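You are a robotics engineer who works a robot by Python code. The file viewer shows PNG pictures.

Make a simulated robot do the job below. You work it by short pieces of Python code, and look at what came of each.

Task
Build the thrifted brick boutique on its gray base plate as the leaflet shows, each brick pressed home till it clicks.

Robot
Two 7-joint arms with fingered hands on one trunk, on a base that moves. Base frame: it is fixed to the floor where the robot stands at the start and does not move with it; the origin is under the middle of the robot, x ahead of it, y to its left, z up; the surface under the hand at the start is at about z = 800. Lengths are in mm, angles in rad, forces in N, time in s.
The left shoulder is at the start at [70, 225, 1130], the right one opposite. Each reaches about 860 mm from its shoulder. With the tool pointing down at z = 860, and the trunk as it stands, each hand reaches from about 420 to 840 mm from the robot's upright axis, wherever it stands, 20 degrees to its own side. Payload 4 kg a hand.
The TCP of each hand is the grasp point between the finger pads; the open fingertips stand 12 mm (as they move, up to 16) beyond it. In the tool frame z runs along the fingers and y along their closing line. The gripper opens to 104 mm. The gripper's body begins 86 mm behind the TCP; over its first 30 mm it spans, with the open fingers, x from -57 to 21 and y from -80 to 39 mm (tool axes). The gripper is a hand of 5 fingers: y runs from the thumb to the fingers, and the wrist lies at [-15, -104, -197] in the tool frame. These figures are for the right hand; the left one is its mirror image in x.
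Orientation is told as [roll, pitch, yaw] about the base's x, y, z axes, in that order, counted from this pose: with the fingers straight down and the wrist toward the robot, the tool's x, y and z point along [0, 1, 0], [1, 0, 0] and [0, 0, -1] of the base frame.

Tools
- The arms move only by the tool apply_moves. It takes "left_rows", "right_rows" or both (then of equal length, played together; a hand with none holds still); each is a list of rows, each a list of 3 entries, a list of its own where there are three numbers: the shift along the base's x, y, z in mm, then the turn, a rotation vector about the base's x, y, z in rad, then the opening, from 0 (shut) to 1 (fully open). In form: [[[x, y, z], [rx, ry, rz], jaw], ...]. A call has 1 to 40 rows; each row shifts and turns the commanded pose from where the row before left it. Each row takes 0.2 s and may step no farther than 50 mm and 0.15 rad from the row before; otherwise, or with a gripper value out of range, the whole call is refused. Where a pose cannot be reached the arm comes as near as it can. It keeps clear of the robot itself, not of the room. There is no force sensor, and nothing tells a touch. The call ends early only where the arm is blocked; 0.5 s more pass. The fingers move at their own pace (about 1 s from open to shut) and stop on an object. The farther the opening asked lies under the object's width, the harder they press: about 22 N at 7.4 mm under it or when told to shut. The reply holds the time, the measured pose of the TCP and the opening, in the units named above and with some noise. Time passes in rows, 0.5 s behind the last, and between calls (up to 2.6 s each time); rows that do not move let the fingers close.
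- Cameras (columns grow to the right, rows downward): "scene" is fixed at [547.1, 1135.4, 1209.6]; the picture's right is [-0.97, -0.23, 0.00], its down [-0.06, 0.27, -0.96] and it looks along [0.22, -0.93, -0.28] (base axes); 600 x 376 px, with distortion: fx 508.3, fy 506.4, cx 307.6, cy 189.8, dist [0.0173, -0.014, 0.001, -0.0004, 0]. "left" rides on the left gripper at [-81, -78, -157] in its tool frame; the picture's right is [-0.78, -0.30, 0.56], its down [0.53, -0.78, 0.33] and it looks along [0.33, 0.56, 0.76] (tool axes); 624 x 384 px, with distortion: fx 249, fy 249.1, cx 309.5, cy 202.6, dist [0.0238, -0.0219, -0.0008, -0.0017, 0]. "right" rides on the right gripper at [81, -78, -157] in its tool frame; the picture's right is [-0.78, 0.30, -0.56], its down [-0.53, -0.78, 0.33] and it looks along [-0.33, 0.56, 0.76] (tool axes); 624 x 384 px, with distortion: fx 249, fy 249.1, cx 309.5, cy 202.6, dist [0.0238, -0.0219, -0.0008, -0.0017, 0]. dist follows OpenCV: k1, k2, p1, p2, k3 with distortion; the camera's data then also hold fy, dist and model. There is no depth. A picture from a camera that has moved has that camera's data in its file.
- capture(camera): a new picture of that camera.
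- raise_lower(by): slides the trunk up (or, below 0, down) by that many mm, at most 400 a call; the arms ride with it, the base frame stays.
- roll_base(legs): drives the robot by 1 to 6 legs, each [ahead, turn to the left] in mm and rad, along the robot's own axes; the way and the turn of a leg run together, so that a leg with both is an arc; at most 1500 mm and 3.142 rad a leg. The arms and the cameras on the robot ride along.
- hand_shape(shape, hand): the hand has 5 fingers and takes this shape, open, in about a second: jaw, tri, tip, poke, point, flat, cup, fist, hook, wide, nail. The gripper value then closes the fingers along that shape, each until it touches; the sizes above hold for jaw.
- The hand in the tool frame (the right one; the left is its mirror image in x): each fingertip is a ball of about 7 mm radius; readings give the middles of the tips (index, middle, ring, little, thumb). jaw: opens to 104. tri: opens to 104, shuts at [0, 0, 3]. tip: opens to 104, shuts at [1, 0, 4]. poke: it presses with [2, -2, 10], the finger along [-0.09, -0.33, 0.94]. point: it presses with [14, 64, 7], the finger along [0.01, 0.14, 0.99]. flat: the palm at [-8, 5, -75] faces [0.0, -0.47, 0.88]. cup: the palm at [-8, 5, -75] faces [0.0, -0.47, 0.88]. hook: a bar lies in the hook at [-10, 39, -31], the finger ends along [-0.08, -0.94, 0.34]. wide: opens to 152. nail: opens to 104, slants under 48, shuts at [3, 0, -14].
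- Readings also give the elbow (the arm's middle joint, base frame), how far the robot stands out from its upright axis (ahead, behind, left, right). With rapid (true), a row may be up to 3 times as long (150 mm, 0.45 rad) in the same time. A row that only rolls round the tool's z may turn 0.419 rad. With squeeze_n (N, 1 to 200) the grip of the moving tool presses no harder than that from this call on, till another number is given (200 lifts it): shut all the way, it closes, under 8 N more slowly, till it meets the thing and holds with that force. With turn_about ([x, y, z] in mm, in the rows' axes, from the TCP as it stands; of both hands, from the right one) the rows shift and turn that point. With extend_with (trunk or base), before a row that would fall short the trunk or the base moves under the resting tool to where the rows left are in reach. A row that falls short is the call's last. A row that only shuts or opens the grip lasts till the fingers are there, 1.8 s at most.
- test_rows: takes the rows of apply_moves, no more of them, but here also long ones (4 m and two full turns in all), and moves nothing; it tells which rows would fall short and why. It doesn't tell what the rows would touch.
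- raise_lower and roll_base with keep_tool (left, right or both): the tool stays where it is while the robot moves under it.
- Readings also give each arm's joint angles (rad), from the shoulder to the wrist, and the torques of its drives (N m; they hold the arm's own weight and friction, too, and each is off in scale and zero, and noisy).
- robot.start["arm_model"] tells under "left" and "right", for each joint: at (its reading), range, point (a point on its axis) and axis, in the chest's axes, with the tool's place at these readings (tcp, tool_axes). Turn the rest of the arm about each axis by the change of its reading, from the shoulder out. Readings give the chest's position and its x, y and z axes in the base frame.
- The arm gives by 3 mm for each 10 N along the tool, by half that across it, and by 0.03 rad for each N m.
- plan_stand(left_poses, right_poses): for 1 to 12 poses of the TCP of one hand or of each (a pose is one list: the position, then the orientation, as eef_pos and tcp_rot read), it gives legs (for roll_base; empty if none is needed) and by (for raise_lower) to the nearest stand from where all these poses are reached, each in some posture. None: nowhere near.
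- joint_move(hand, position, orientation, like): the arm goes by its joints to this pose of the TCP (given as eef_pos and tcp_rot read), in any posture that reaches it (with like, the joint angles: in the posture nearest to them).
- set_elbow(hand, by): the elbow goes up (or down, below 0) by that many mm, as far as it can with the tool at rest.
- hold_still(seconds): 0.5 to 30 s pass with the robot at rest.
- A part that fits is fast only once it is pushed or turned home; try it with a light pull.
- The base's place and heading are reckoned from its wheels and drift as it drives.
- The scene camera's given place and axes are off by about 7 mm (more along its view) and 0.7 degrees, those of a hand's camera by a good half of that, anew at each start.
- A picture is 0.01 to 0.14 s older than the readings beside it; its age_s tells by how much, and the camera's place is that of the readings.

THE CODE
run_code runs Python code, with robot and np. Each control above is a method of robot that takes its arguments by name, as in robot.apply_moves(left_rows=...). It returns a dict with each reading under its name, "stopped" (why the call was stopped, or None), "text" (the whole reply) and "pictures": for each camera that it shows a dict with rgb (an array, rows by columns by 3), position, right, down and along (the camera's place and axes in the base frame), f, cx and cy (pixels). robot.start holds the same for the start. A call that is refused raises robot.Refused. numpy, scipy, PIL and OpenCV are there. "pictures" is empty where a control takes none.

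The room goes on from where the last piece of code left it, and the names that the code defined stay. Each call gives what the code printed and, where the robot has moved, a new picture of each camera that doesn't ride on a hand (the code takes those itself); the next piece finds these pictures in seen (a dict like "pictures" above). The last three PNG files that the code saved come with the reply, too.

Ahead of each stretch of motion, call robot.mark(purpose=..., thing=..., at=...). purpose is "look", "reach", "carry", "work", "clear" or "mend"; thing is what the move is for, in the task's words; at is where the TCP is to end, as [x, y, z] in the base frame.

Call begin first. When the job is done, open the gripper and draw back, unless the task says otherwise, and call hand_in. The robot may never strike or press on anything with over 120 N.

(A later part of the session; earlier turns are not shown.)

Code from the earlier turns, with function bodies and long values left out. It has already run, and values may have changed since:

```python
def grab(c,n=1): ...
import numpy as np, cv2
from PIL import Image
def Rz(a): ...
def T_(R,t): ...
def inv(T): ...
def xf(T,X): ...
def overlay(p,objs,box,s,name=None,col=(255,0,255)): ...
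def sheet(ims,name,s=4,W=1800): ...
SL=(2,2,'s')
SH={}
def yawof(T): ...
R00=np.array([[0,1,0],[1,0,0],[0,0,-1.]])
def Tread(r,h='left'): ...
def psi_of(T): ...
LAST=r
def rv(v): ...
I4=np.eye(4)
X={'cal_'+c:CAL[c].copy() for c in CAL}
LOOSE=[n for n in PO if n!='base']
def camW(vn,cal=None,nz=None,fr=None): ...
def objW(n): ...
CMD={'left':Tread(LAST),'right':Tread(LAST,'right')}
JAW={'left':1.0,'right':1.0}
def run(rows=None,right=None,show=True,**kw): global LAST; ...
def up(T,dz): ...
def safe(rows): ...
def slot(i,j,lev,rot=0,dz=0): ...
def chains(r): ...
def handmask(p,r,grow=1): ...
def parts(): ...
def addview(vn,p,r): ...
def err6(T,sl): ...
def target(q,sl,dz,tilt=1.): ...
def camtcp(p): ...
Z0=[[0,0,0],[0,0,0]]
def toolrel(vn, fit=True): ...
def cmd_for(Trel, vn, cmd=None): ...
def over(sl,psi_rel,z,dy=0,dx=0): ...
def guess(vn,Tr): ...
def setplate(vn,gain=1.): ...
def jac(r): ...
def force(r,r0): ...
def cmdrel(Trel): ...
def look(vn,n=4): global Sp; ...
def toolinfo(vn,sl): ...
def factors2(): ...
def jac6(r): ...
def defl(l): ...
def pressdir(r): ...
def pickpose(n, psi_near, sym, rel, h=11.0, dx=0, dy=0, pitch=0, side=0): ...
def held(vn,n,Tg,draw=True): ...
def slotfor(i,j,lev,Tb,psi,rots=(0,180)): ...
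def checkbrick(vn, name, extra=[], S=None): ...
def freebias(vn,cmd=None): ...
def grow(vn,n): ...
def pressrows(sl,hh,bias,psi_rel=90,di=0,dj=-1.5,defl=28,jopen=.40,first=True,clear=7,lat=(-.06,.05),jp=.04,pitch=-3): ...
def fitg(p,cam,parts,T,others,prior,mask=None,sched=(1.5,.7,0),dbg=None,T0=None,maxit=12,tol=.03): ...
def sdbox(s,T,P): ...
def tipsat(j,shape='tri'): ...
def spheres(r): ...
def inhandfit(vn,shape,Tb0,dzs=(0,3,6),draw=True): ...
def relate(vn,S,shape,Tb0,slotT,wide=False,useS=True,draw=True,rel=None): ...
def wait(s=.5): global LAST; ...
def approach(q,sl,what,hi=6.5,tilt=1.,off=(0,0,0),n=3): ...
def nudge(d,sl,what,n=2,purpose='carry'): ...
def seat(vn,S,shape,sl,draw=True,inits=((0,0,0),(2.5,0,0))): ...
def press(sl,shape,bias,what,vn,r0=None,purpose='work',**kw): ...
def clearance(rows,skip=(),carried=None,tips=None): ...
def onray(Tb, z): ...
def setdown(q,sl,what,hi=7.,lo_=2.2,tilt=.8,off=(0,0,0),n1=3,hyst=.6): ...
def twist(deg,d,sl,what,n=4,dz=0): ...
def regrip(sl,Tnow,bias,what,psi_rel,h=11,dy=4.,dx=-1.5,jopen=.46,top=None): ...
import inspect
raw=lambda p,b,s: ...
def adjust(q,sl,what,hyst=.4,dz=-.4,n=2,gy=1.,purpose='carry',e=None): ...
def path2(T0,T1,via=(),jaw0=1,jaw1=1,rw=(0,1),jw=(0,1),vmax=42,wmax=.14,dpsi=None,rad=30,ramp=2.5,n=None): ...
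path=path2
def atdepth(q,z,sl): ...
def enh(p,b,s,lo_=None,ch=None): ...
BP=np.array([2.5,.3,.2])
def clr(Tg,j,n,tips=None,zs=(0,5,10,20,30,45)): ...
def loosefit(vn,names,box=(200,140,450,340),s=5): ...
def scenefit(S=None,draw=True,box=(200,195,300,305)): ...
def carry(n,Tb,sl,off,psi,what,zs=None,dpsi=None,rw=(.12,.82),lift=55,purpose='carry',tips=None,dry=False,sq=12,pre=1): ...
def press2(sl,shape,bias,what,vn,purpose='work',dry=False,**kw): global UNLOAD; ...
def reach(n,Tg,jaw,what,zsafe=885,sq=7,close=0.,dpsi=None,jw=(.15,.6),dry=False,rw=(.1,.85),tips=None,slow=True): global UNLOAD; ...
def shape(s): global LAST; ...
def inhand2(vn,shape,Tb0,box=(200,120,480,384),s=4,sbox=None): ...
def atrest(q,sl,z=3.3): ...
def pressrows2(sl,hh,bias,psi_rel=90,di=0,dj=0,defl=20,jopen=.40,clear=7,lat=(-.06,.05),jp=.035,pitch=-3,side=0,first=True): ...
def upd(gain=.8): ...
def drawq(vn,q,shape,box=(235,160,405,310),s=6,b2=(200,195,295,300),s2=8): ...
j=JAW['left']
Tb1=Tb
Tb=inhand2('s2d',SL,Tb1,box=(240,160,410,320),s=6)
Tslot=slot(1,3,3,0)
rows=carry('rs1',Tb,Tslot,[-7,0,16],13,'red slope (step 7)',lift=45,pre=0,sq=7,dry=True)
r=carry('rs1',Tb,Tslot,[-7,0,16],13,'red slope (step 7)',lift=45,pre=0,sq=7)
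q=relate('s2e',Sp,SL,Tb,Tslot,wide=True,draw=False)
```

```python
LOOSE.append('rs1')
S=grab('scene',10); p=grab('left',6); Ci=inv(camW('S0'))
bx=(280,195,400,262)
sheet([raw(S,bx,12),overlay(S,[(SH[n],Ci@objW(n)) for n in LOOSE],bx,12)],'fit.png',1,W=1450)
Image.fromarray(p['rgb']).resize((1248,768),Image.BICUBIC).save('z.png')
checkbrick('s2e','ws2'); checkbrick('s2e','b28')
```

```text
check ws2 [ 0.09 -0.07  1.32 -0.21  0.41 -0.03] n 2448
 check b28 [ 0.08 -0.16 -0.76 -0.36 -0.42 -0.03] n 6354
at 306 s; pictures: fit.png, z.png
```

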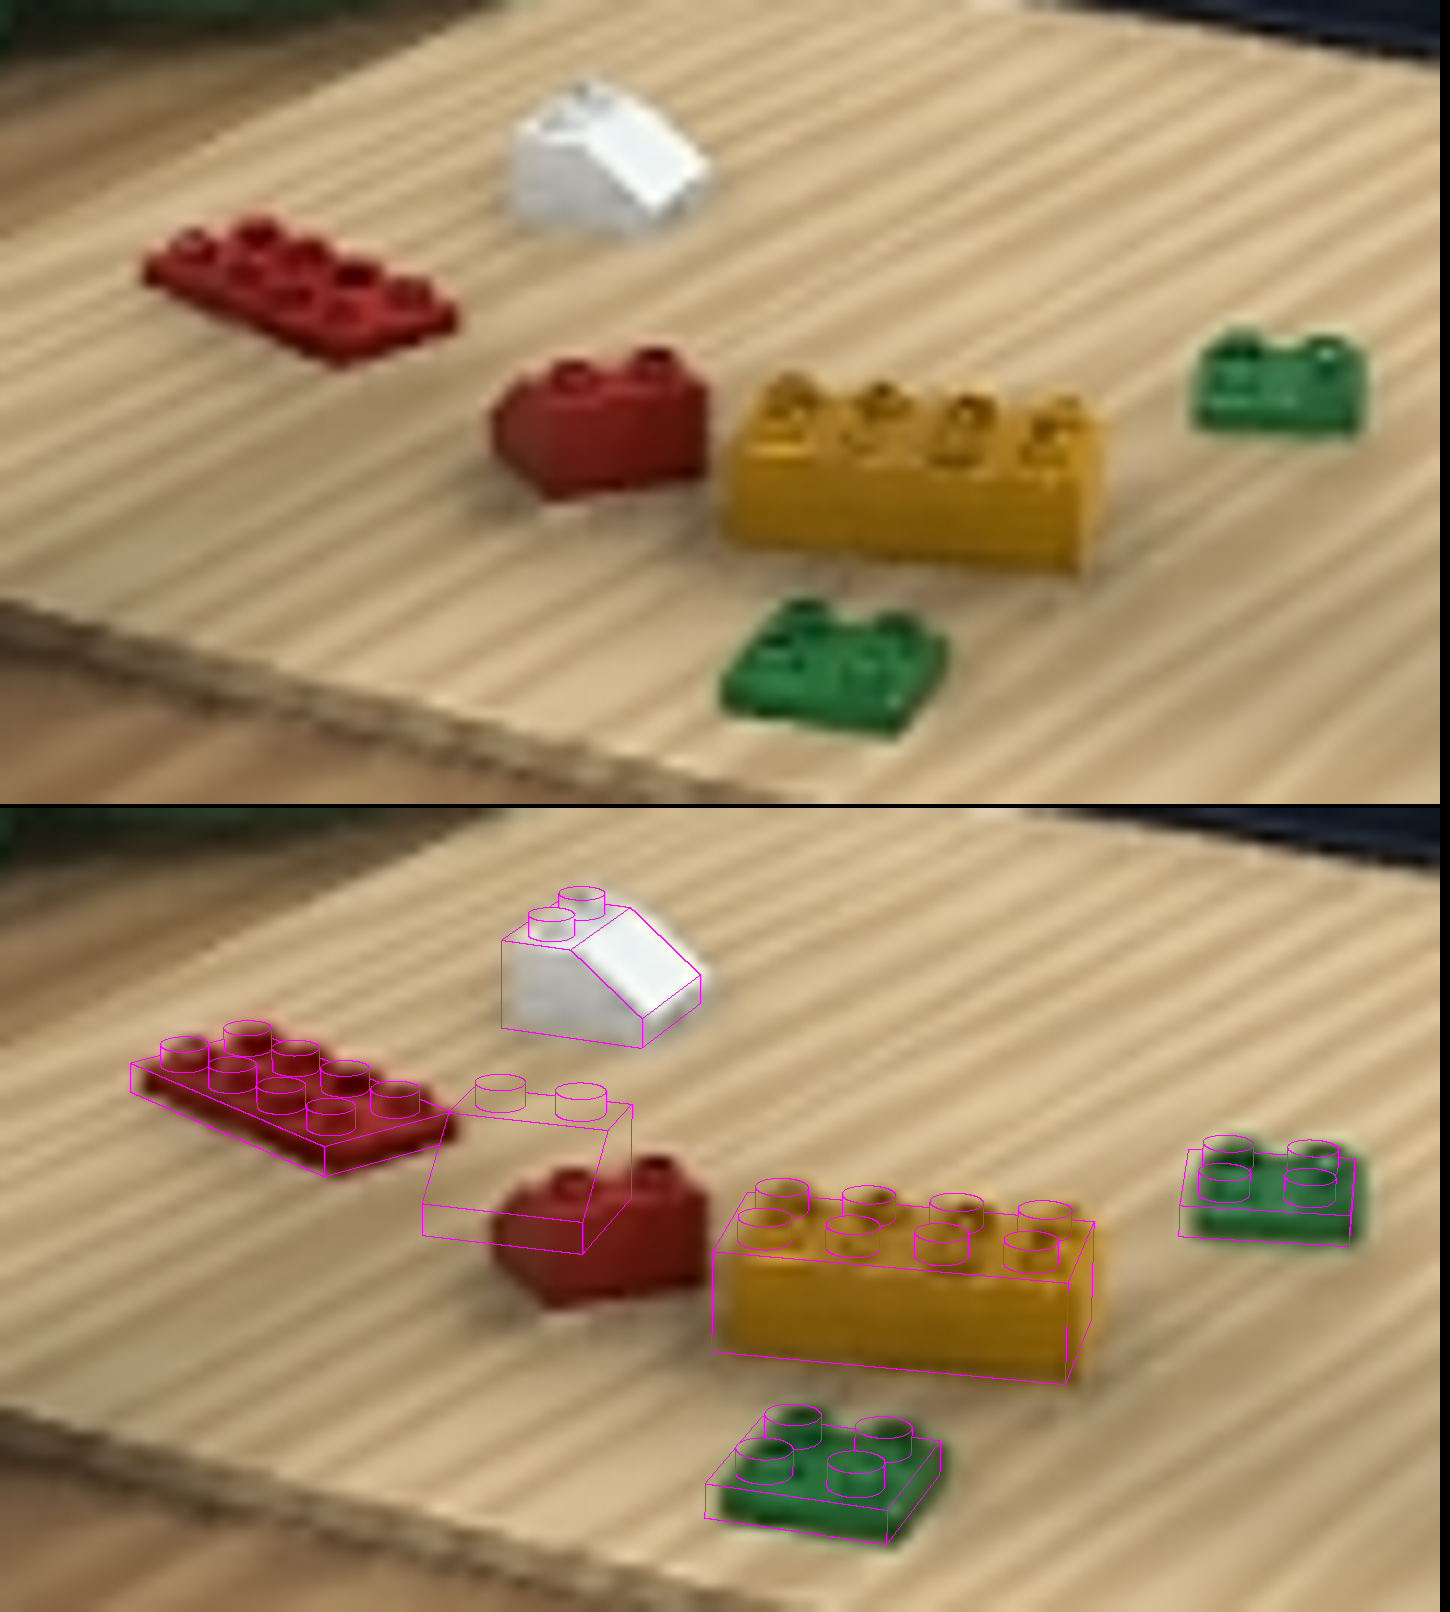

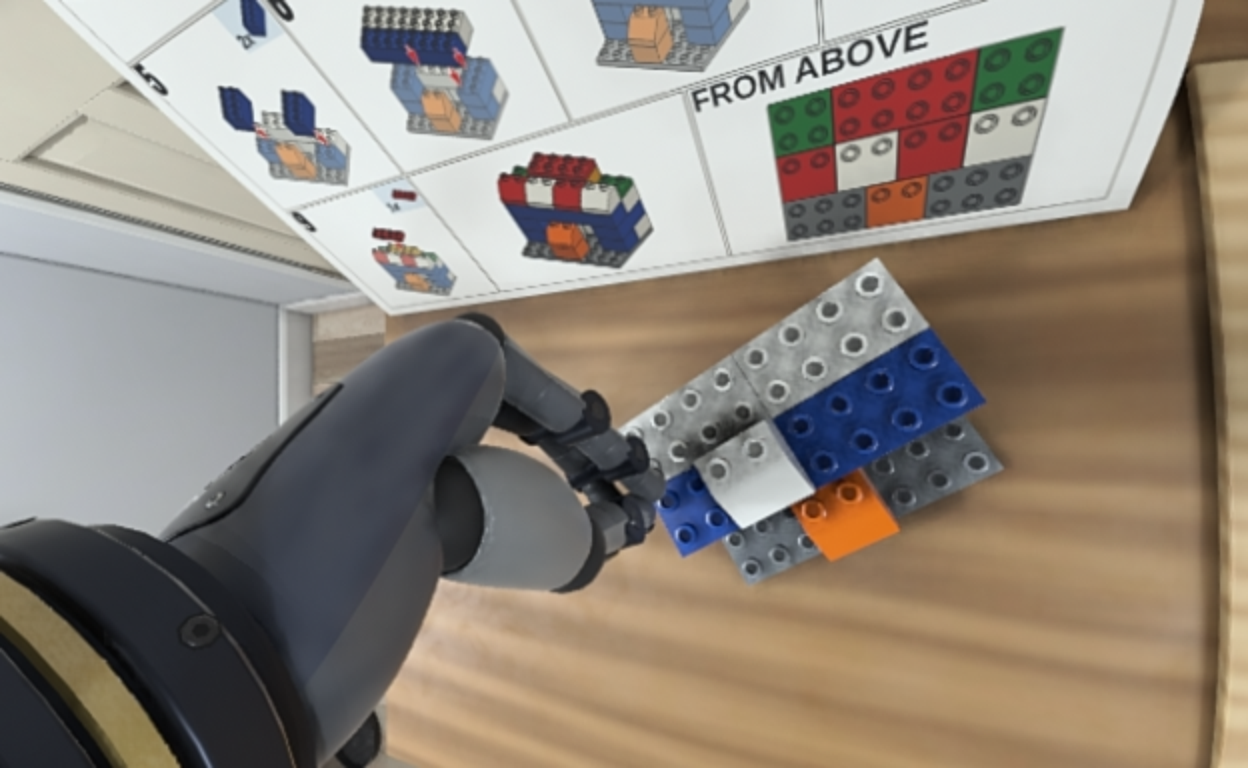

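```python
Ci=inv(camW('S0')); sm=np.zeros(S['rgb'].shape[:2],bool); offs=[]
for n in ['y','g1','g2','rp','ws1','rs2']:
    m=fitg(S,'scene',[(SH[n],I4)],Ci@objW(n),[],[4,4,.01,.0001,.0001,.03],sm,(1.5,1,.5,0,0)); Wn=camW('S0')@m['T']; offs.append(Wn[:2,3]-objW(n)[:2,3]); print(n,offs[-1],'%.1f'%np.degrees(yawof(inv(objW(n))@Wn)),'cost %.2f'%m['cost'])
zb=objW('y')[2,3]; d=camW('S0')[:3,:3]@np.r_[(330-307.6)/508.3,(233.5-189.8)/506.4,1]; c=camW('S0')[:3,3]; P0=c+d*(zb+4-c[2])/d[2]; print(P0)
res=[]
for yw in range(-180,180,20):
    m=fitg(S,'scene',[(SL,I4)],Ci@T_(Rz(np.radians(yw)),[P0[0],P0[1],zb]),[(SH['y'],Ci@objW('y'))],[8,8,.01,.0001,.0001,.3],sm,(1.5,1,.5,0,0))
    if m: Wn=camW('S0')@m['T']; res.append((m['cost'],Wn))
res.sort(key=lambda a:a[0])
for c_,Wn in res[:5]: print('%.2f'%c_,Wn[:3,3],np.degrees(yawof(Wn)))
Wr=res[0][1]; bx=(310,212,380,250); overlay(S,[(SL,Ci@Wr)],bx,20,'fit.png') if 0 else sheet([overlay(S,[(SL,Ci@Wr)],bx,20)],'fit.png',1)
```

```text
y [-2.49  1.81] -0.2 cost 0.65
g1 [-2.33  1.27] -0.3 cost 0.70
g2 [-2.64  1.44] -0.4 cost 0.70
rp [-2.49  1.  ] 0.5 cost 0.71
ws1 [-2.58  0.06] -0.7 cost 0.45
rs2 [-3.22  1.93] 0.5 cost 0.86
[745.05 130.5  813.76]
0.67 [749.1  120.29 809.76] 32.82407562305873
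0.67 [749.13 120.23 809.76] 33.053865526494874
0.67 [749.11 120.25 809.76] 33.14044504798008
0.67 [749.15 120.25 809.76] 33.071828895459284
0.69 [748.99 120.21 809.76] 31.78077541216137
at 306 s; pictures: fit.png
```

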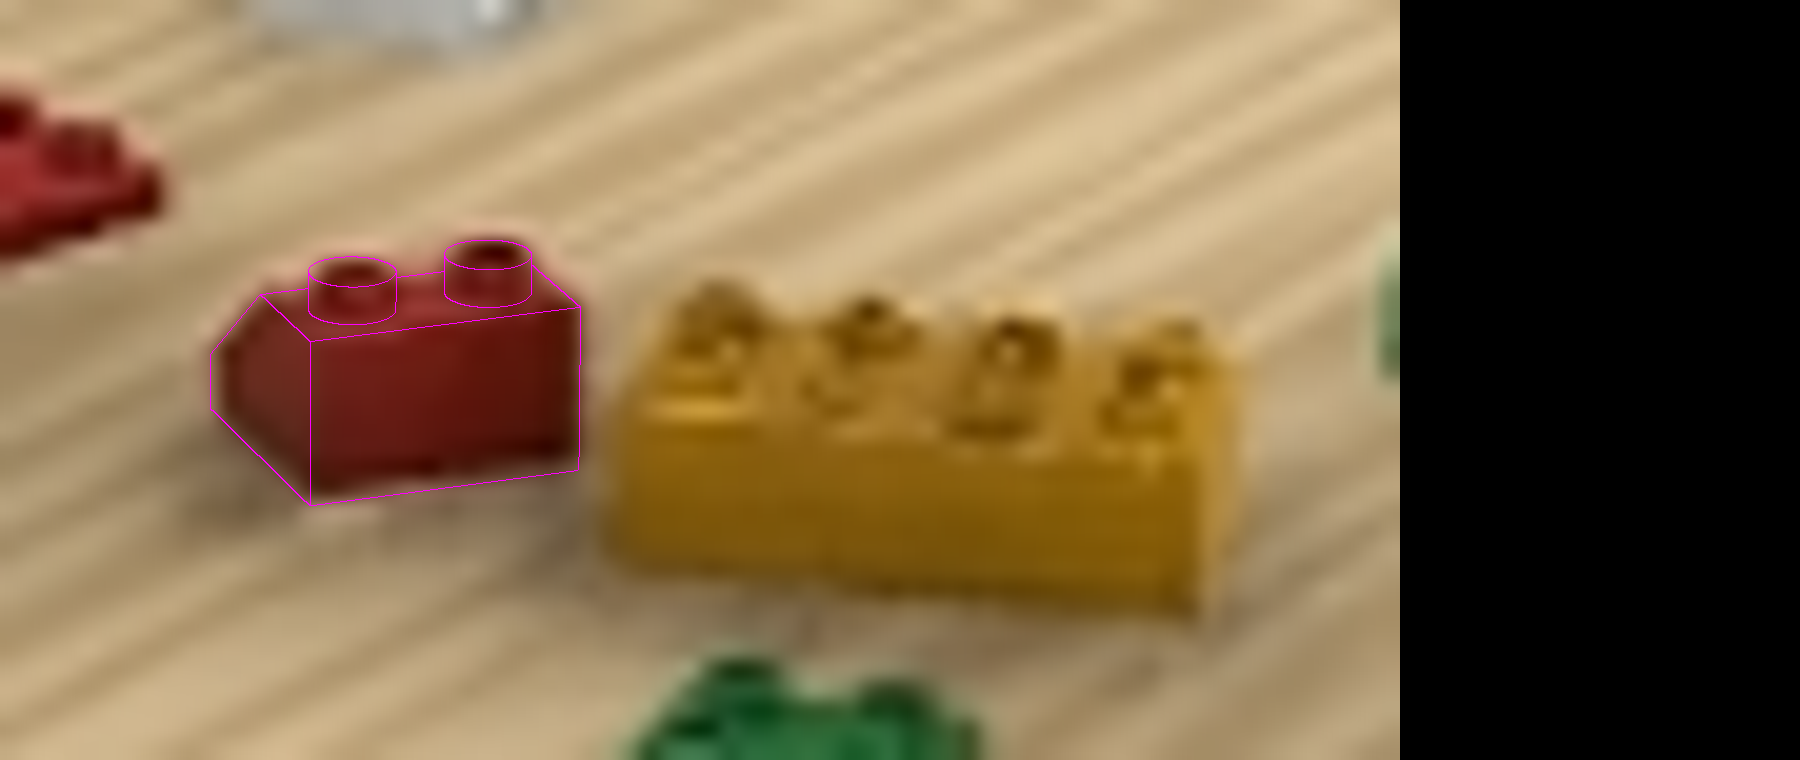

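```python
X['o_rs1']=np.array([Wr[0,3]+2.5,Wr[1,3]-1.3,yawof(Wr)])
_src=inspect.getsource(reach).replace("tips=None,slow=True","tips=None,slow=True,purpose='reach'").replace("purpose='reach',thing","purpose=purpose,thing"); exec(_src)
for ps,dx in((33,2.5),(-147,-2.5)):
  for dy,j in((1.5,.47),(3.5,.45)):
    Tg=pickpose('rs1',ps,180,0,h=10.5,dx=dx,dy=dy); print(psi_of(Tg),dy,j,clr(Tg,j,'rs1'))
Tg=pickpose('rs1',33,180,0,h=10.5,dx=2.5,dy=2.5); reach('rs1',up(Tg,20),.46,'',zsafe=925,dry=True,close=None);
```

```text
32.82407562305873 1.5 0.47 {'y': 9.7}
32.82407562305873 3.5 0.45 {'y': 8.6}
-147.17592437694128 1.5 0.47 {'y': 2.7}
-147.17592437694128 3.5 0.45 {'y': 3.3}
 clearance {'leaflet': 114.9, 'y': 10.5}
14
at 306 s; pictures: scene
```

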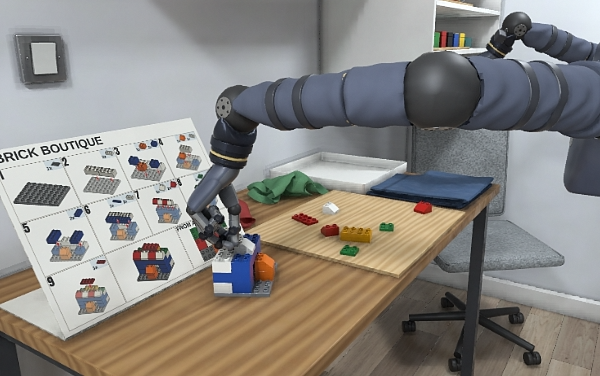

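```python
Tg=pickpose('rs1',33,180,0,h=10.5,dx=2.5,dy=1.5)
r=reach('rs1',up(Tg,20),.47,'red slope (step 7)',zsafe=938,close=None,purpose='mend')
look('s3a'); o=loosefit('s3a',['rs1','y']); print('planned',(inv(up(Tg,20))@objW('rs1'))[:3,3])
```

```text
clearance {'leaflet': 114.9, 'y': 11.0}
t 309.0 stopped None tcp [752.4 123.6 842.6] psi 33.2 err [ 3.4   2.   -0.76  0.33  0.01  0.41] w 47.1 trunk 1128.2
14 rows; tips [[-9.3, 31.1, 3.8], [8.7, 30.7, 4.0], [24.6, -6.6, -54.4], [36.8, -8.2, -63.1], [0.0, -32.4, 3.7]]
rs1 in tool [-2.38 -5.68 34.39] vs map [-0.67  2.32 -0.98 -0.14 -0.05  1.52] cost 0.44 n 2244
y in tool [ 47.82 -47.4   34.47] vs map [-2.09  2.45 -0.83  0.04 -0.02  0.14] cost 0.68 n 3466
planned [-2.5 -1.5 33.8]
at 309 s; pictures: scene, fit.png
```

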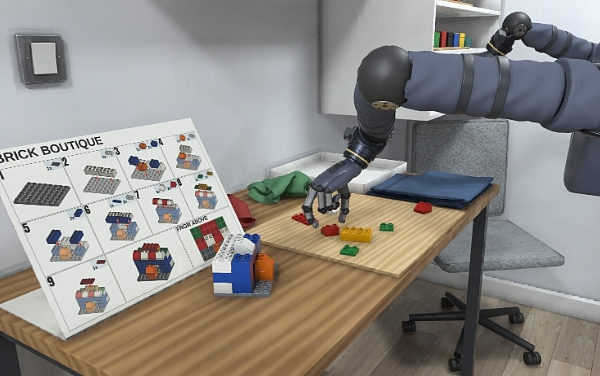

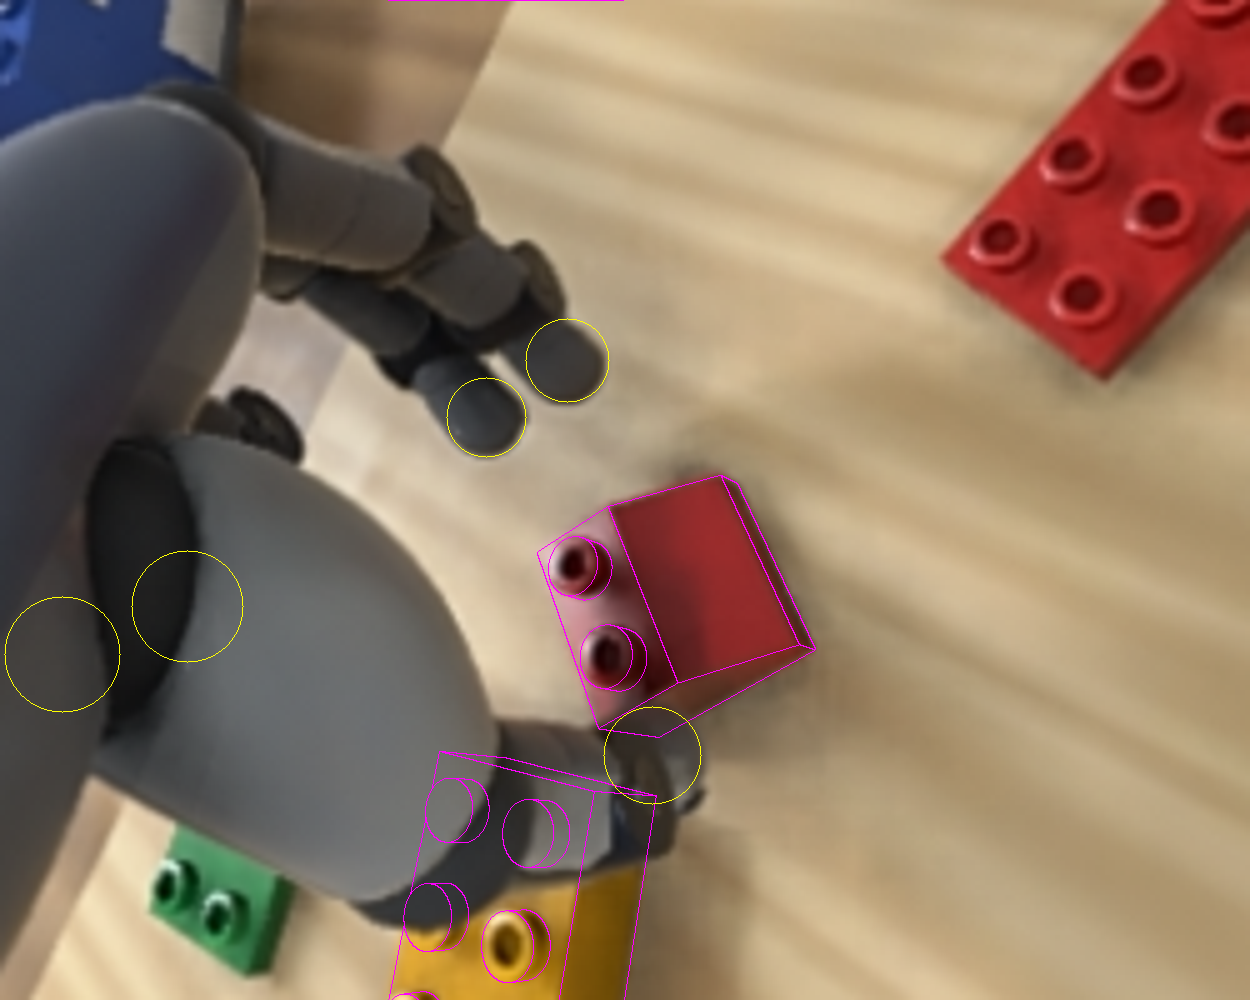

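```python
T1=CMD['left']@T_(I4[:3,:3],[.8,-3,21]); T1[:3,:3]=Rz(np.radians(1.3))@T1[:3,:3]; j=JAW['left']
rows=path(CMD['left'],T1,[(CMD['left']@T_(I4[:3,:3],[.8,-3,5]))[:3,3]],j,j,n=4,rad=4)+[Z0+[0.]]; safe(rows)
robot.mark(purpose='mend',thing='red slope (step 7)',at=(T1[:3,3]+BP).tolist()); r=run(rows,squeeze_n=7); print(r['left_fingertips'])
Tb0=inv(T_(I4[:3,:3],[.8,-3,21]))@o['rs1']
Tb=inhand2('s3b',SL,Tb0,box=(240,160,410,320),s=6)
```

```text
t 311.4 stopped None tcp [749.5 121.9 821.8] psi 34.4 err [ 3.45  1.25 -0.56  0.46  0.04  0.31] w 26.4 trunk 1128.2
[[-8.8, 19.8, 4.2], [9.0, 19.6, 3.9], [24.6, -6.9, -57.0], [35.6, -7.6, -63.6], [-0.1, -23.2, 2.7]]
 in hand [-3.34 -1.79 13.96] turn [ 0.89 -0.8   2.83] cost 0.32
 tips in brick frame  [[21.6, -5.1, 10.0], [20.8, 12.7, 10.8], [-21.7, 2.4, 10.9]]
at 311 s; pictures: scene, fit.png
```

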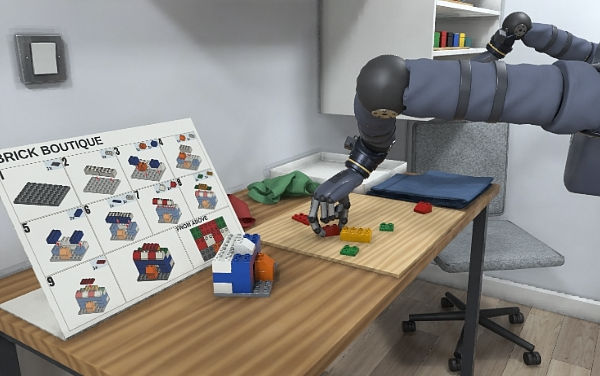

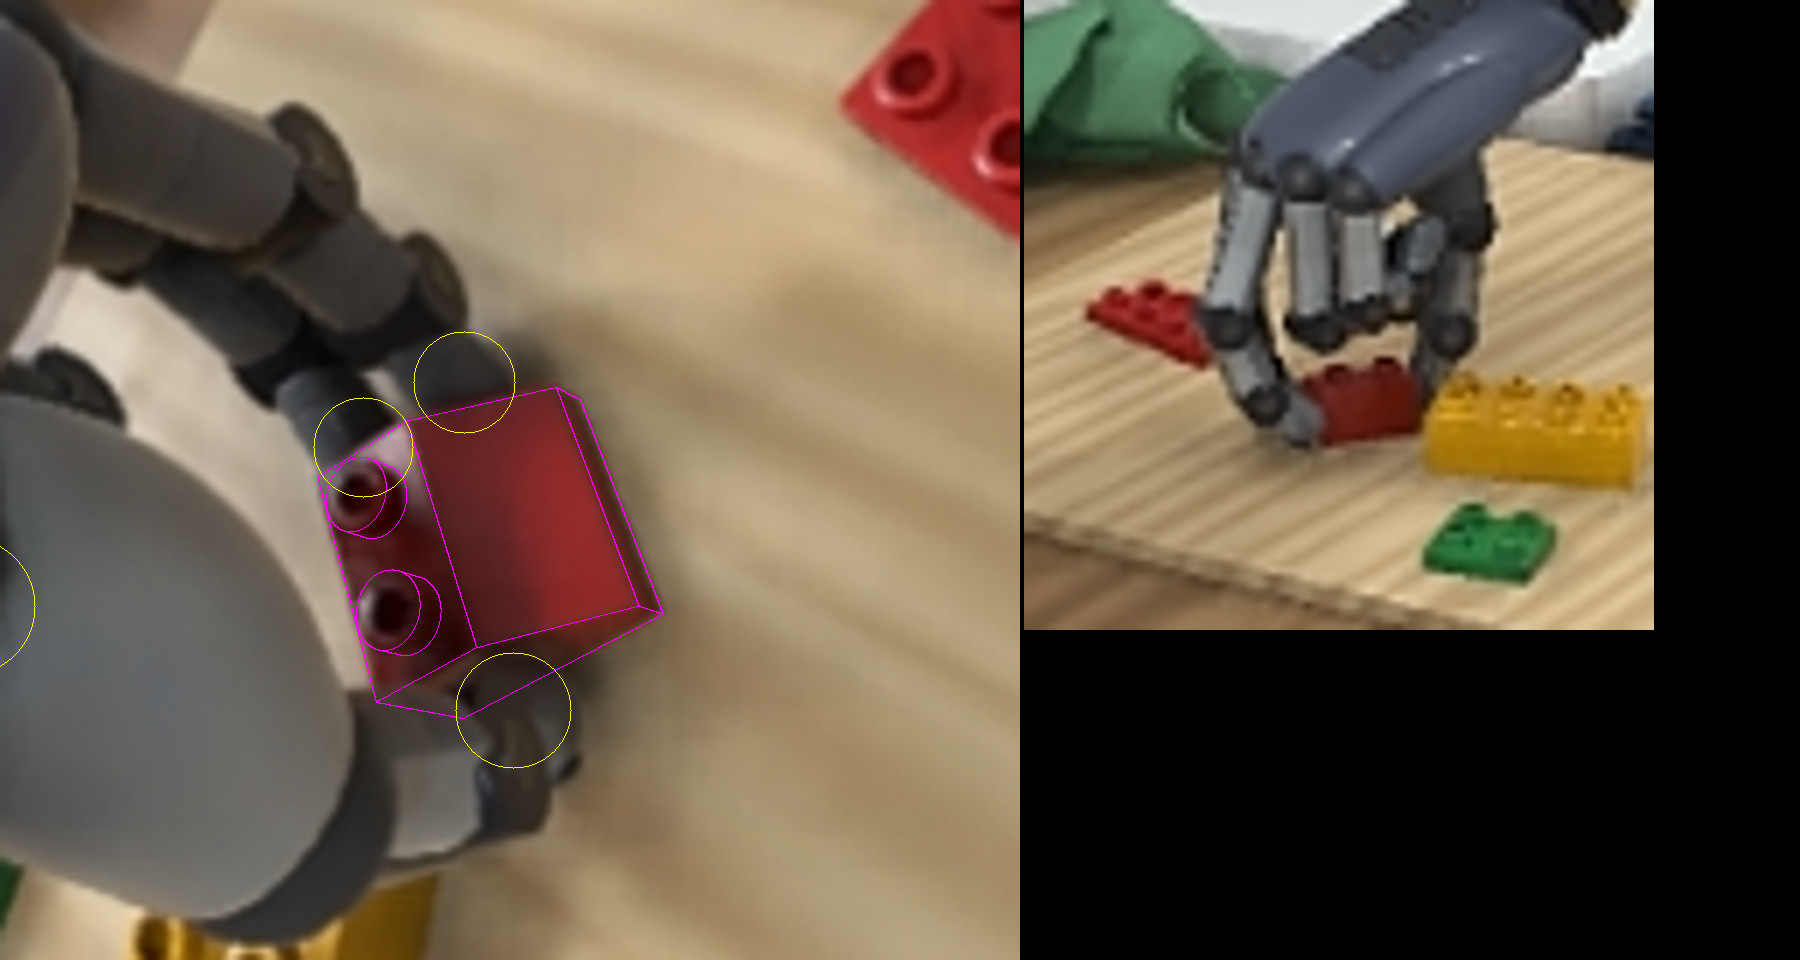

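```python
Tb=onray(Tb,13.2); Tstage=T_(I4[:3,:3],[-1,-2,0])@slot(7,3,3,0); BIAS=np.array([.8,2.,.5])
r=carry('rs1',Tb,Tstage,[0,0,14],-77,'red slope (step 7)')
look('s3c'); q=relate('s3c',Sp,SL,Tb,Tstage,wide=True,draw=False); toolinfo('s3c',Tstage); drawq('s3c',q,SL)
```

```text
hover psi -77.2
 clearance {'leaflet': 82.7, 'y': 3.8, 'built w4': 9.8, 'built b28': 9.1, 'built ws2': 13.1}
t 316.7 stopped None tcp [864.6 312.6 892. ] psi -76.8 err [ 3.28  1.54  0.14  0.28 -0.15  0.32] w 25.3 trunk 1131.7
24 rows; tips [[-8.6, 19.3, 3.9], [9.0, 19.6, 3.9], [24.5, -5.7, -65.3], [37.2, -4.3, -69.4], [0.5, -21.9, 2.4]]
 hand cam: [-0.52  1.48 12.08  1.06  0.38  0.85] cost 0.28 structure cost 0.47 it 3
 scene   : [-0.75  1.46  9.82  0.73 -0.7   0.97] cost 1.23 n 200
 fused   : [ 0.14  2.18 10.59  1.07  0.2   0.82] sd [0.28 0.26 0.53] | in hand [-2.27 -0.91 15.24] | plate [ 2.18 -0.09  1.04 -0.05]
 tool [ 0.69  4.02 25.91] minus cmd [ 1.18  3.18 -0.91]
at 317 s; pictures: scene, fit.png
```

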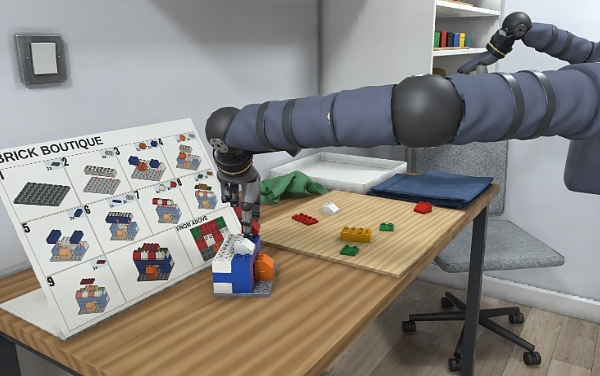

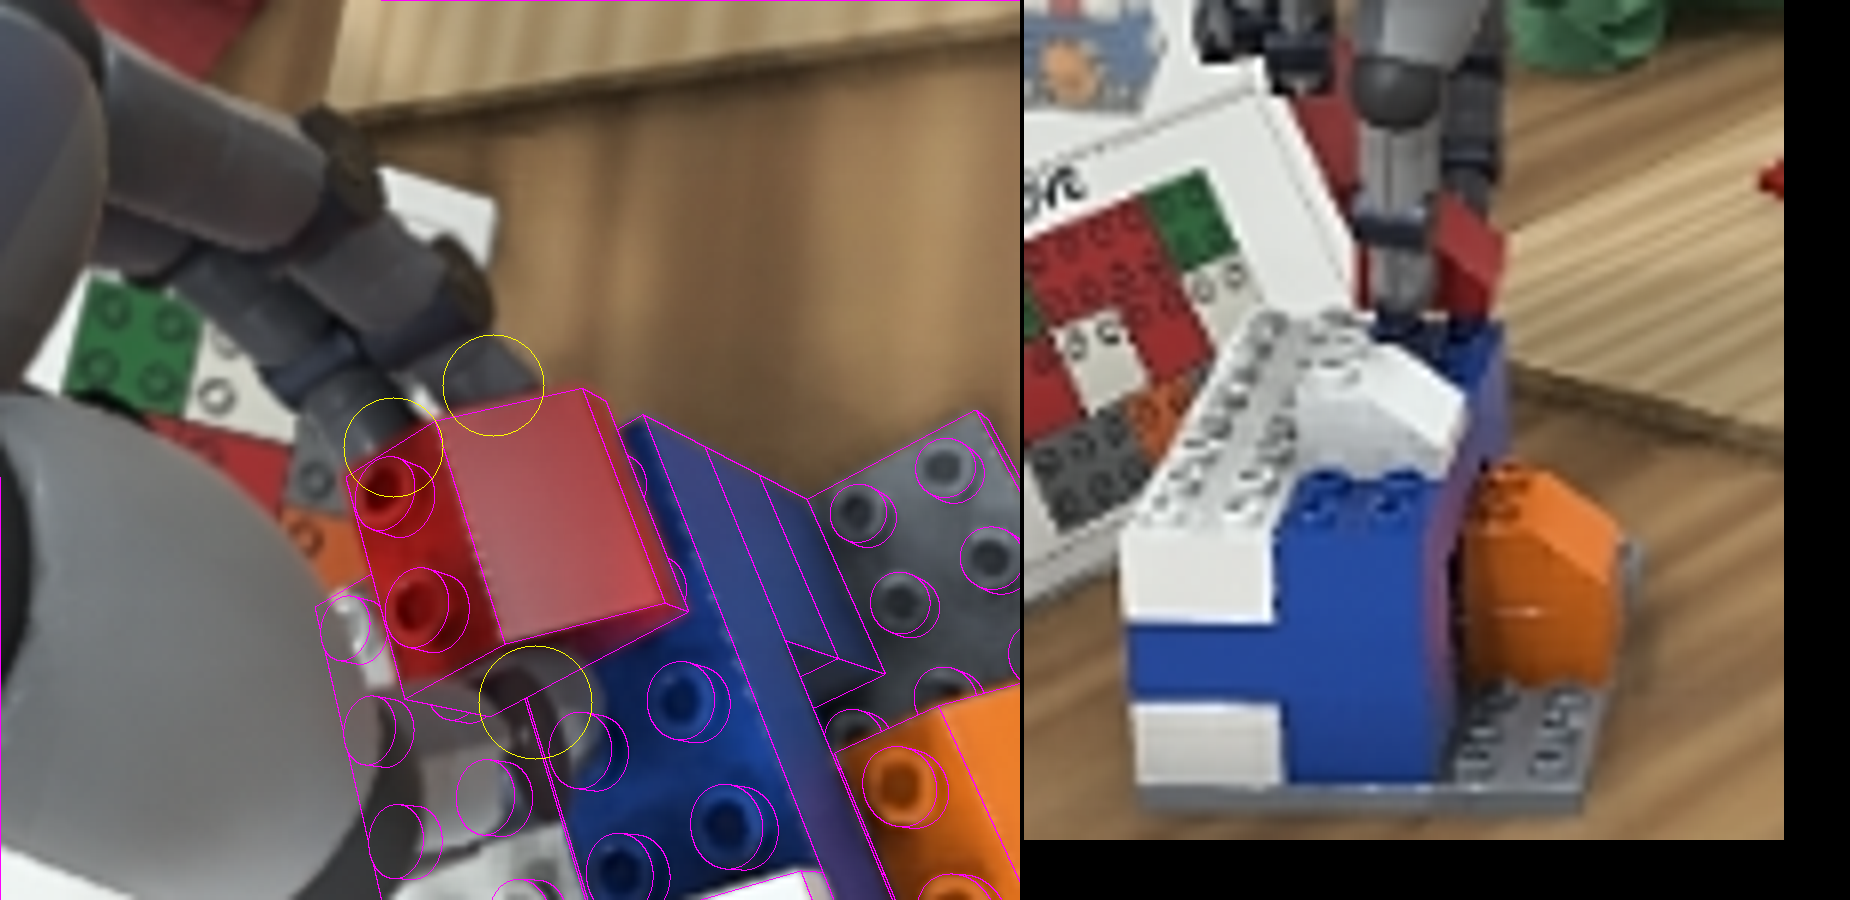

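```python
setplate('s3c',.3); q2=atdepth(q,13.5,Tstage); what='red slope (step 7)'
r=setdown(q2,Tstage,what,tilt=.7,lo_=3.2,hyst=0,n1=2)
look('s3d'); q=relate('s3d',Sp,SL,q2['Tb'],Tstage,draw=False,useS=False); q2=atrest(q,Tstage,4.3); toolinfo('s3d',Tstage)
def jpose(Tbrick,h=7.,pitch=-11,dx=0,dy=1.5):
    return objW('base')@Tbrick@T_(Rz(np.pi/2)@R00@rv([np.radians(pitch),0,0]),[0,0,h])@T_(I4[:3,:3],[dx,dy,-3.4])
def turnover(Tnow,bias,what,jopen=.42,jaw=.46,hov=24,purpose='reach'):
    Tl=T_(Rz(yawof(Tnow)),Tnow[:3,3]); Tg=jpose(Tl); Ta=up(Tg,hov); Ta[:3,3]-=bias; Tu=CMD['left'].copy(); Tu[2,3]=Ta[2,3]+9
    rows=[Z0+[jopen]]+path(CMD['left'],Tu,jaw0=jopen,jaw1=jopen,n=3)+path(Tu,Ta,[up(Ta,9)[:3,3]],jaw0=jopen,jaw1=jaw,dpsi=psi_of(Ta)-psi_of(Tu),wmax=.145,ramp=1.5,rad=3,rw=(0,.6))
    print(' tips over studs by',Tu[2,3]+bias[2]-12-(objW('base')@Tl)[2,3]-23.5); clearance(rows[4:]); safe(rows)
    robot.mark(purpose=purpose,thing=what,at=Tg[:3,3].tolist()); return run(rows,squeeze_n=7)
assert np.abs(q2['e'][:2]).max()<3
r=turnover(q2['T'],np.array([2.2,1.8,1.]),what)
look('s3e'); q=relate('s3e',Sp,SL,None,Tstage,rel=[q2['T']],draw=False); toolinfo('s3e',Tstage); drawq('s3e',q,SL,box=(250,170,420,320))
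```

```text
at depth 13.5 [-0.63  1.33 12.29  1.07  0.2   0.82] [-3.05 -1.67 13.5 ]
t 317.7 stopped None tcp [863.6 310.8 881.2] psi -77.3 err [ 3.3   0.59 -1.53 -0.26 -0.57  0.61] w 25.3 trunk 1131.7
 hand cam: [ 0.96  1.38  4.2   1.22 -1.27 -0.22] cost 0.27 structure cost 0.44 it 2
 fused   : [ 0.97  1.38  4.18  1.2  -1.29 -0.24] sd [0.43 0.43 0.89] | in hand [-2.5  -0.94 14.2 ] | plate [ 0.45 -1.12 -1.83 -0.01]
 at rest height [ 0.91  1.32  4.3   1.2  -1.29 -0.24] in hand [-2.56 -1.   14.07]
 tool [ 1.41  3.59 18.45] minus cmd [2.01 2.59 0.76]
 tips over studs by 8.123745916786902
 clearance {'leaflet': 66.6, 'built w4': -0.2, 'built b28': 0.3, 'built ws2': 3.4}
t 322.4 stopped None tcp [862.2 313.4 902.3] psi 11.4 err [ 3.6   2.2  -0.66  0.2  -0.14  0.45] w 46.4 trunk 1129.1
 hand cam: [-0.76 -0.33  2.55 -0.36 -0.67 -0.01] cost 0.37 structure cost 0.52 it 1
 scene   : [-0.53 -0.92  4.73  1.29 -0.34  0.5 ] cost 0.90 n 469
 fused   : [-0.05 -1.22  4.11 -0.14 -0.55 -0.01] sd [0.18 0.21 0.31] | in hand [ -1.21 -10.61  32.13] | plate [ 2.2   1.31  0.04 -0.12]
 tool [-1.13  2.69 37.72] minus cmd [ 2.33  3.91 -0.2 ]
at 322 s; pictures: scene, fit.png
```

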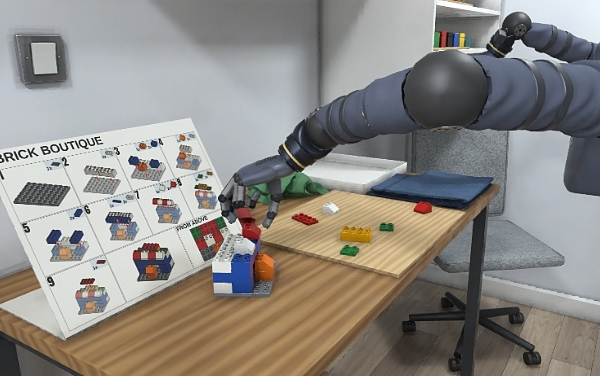

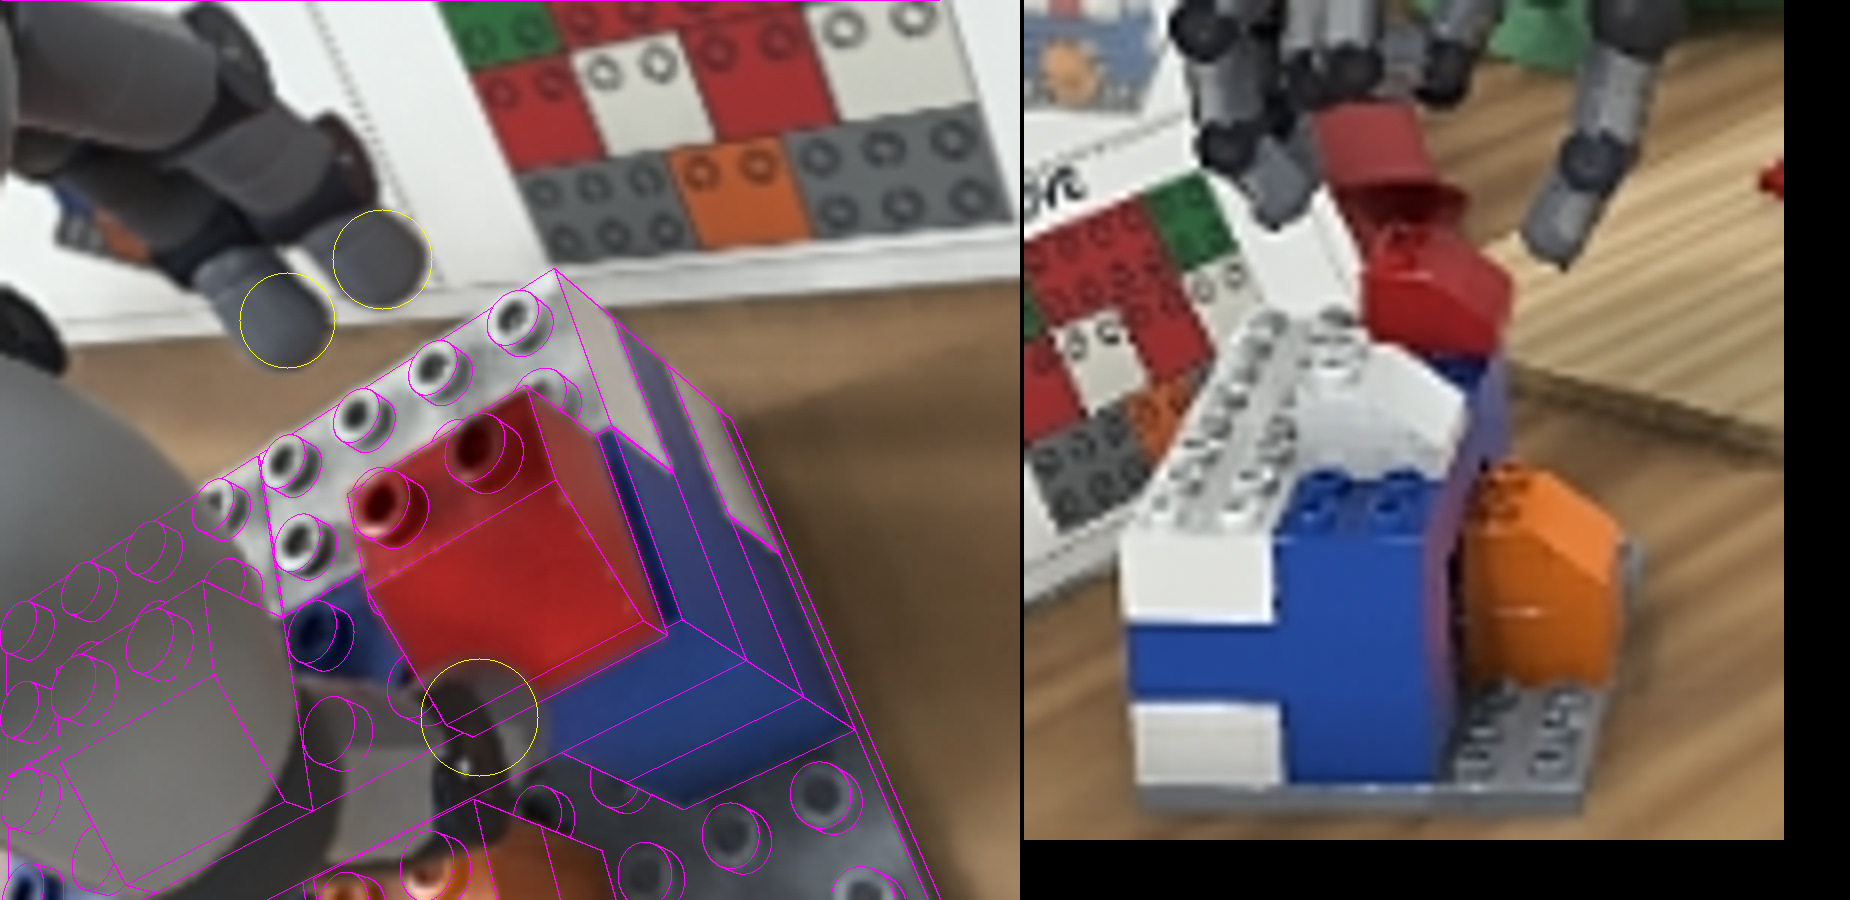

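```python
setplate('s3e',.3); Tl=T_(Rz(yawof(q['T'])),q['T'][:3,3]); Tl[2,3]=Tstage[2,3]+4.3
Trel=inv(objW('base'))@jpose(Tl,h=7.); T1=cmd_for(Trel,'s3e'); T1[2,3]-=.5; j=JAW['left']; print(T1[:3,3]-CMD['left'][:3,3])
rows=path(CMD['left'],T1,[np.r_[T1[:2,3],CMD['left'][2,3]-6]],j,j,n=4,rad=4)+[Z0+[0.]]; safe(rows)
robot.mark(purpose='reach',thing=what,at=(objW('base')@Trel)[:3,3].tolist()); r=run(rows,squeeze_n=7); print(r['left_fingertips'])
look('s3f'); q=relate('s3f',Sp,SL,None,Tstage,rel=[Tl],draw=False); toolinfo('s3f',Tstage); drawq('s3f',q,SL,box=(250,170,420,320))
print(np.round(xf(inv(q['Tb']),np.array(LAST['left_fingertips']))[[0,1,4]],1))
```

```text
[ -2.81  -1.66 -23.3 ]
t 324.8 stopped None tcp [858.6 310.6 880.8] psi 11.3 err [ 2.82  1.06  1.14  0.51 -0.08  0.64] w 27.4 trunk 1129.1
[[-9.3, 17.6, 3.5], [9.1, 20.0, 3.0], [24.5, -6.8, -57.6], [35.6, -9.3, -64.3], [-0.4, -23.5, 2.7]]
 hand cam: [-1.13 -2.95  3.19  1.73 -0.8  -4.35] cost 0.23 structure cost 0.44 it 0
 scene   : [-0.84 -1.28  6.55  1.95 -0.64 -3.88] cost 0.75 n 309
 fused   : [-0.56 -3.56  4.28  1.58 -0.65 -4.35] sd [0.22 0.23 0.33] | in hand [ 1.16 -5.   11.11] | plate [ 2.07 -0.71 -0.78 -0.06]
 tool [ 0.66 -0.77 16.13] minus cmd [2.59 2.56 1.51]
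[[  9.   21.8  11. ]
 [ -9.5  22.7  12.2]
 [  3.2 -19.4   5.2]]
at 325 s; pictures: scene, fit.png
```

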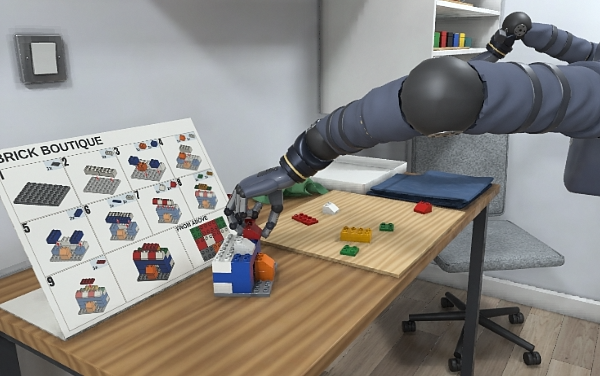

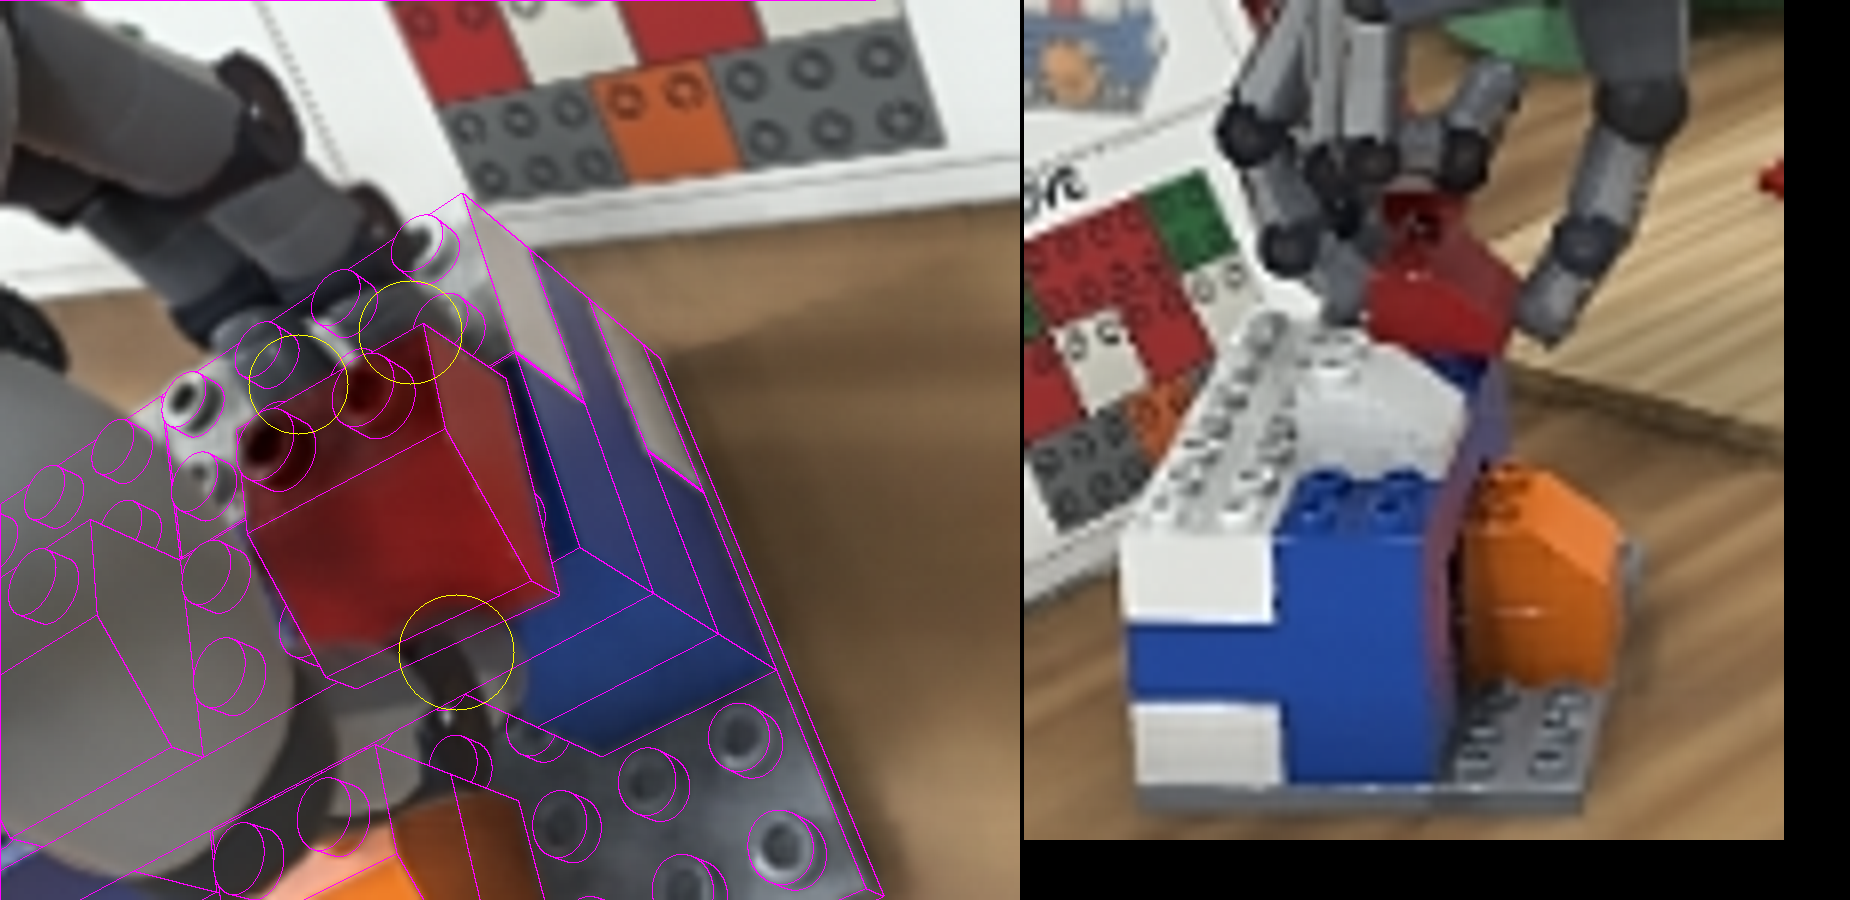

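```python
pv=np.array([0,19,3.3]); T1=CMD['left']@T_(I4[:3,:3],pv)@T_(rv([np.radians(-4.2),0,0]),[0,0,0])@T_(I4[:3,:3],-pv)@T_(I4[:3,:3],[1.2,-1.2,0])
rows=[Z0+[.38]]+path(CMD['left'],T1,jaw0=.38,jaw1=.38,n=2)+[Z0+[0.]]; safe(rows)
robot.mark(purpose='reach',thing=what,at=(T1[:3,3]+BP).tolist()); r=run(rows,squeeze_n=7); print(r['left_fingertips'])
look('s3g'); q=relate('s3g',Sp,SL,None,Tstage,rel=[q['T'],Tl],draw=False); toolinfo('s3g',Tstage); drawq('s3g',q,SL,box=(250,170,420,320))
print(np.round(xf(inv(q['Tb']),np.array(LAST['left_fingertips']))[[0,1,4]],1))
```

```text
t 327.5 stopped None tcp [857.4 311.1 878.9] psi 11.0 err [2.91 0.59 0.96 0.26 0.01 0.31] w 29.8 trunk 1129.1
[[-8.5, 20.5, 3.6], [9.1, 21.9, 3.5], [25.5, -6.7, -54.8], [37.1, -8.5, -62.0], [-0.4, -23.5, 2.7]]
 hand cam: [-1.05 -2.81  3.39  2.14 -1.46 -2.77] cost 0.24 structure cost 0.40 it 1
 scene   : [-0.96 -2.72  4.75  1.83 -1.73 -2.17] cost 0.64 n 325
 fused   : [-0.74 -3.22  3.95  2.04 -1.44 -2.75] sd [0.2  0.23 0.28] | in hand [ 0.04 -3.4  10.27] | plate [ 0.86 -0.61 -0.92 -0.06]
 tool [-0.67 -2.59 14.75] minus cmd [1.85 2.55 1.84]
[[  7.9  22.2  11.6]
 [ -9.7  22.7  12.5]
 [  1.5 -21.2   2.9]]
at 327 s; pictures: scene, fit.png
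```

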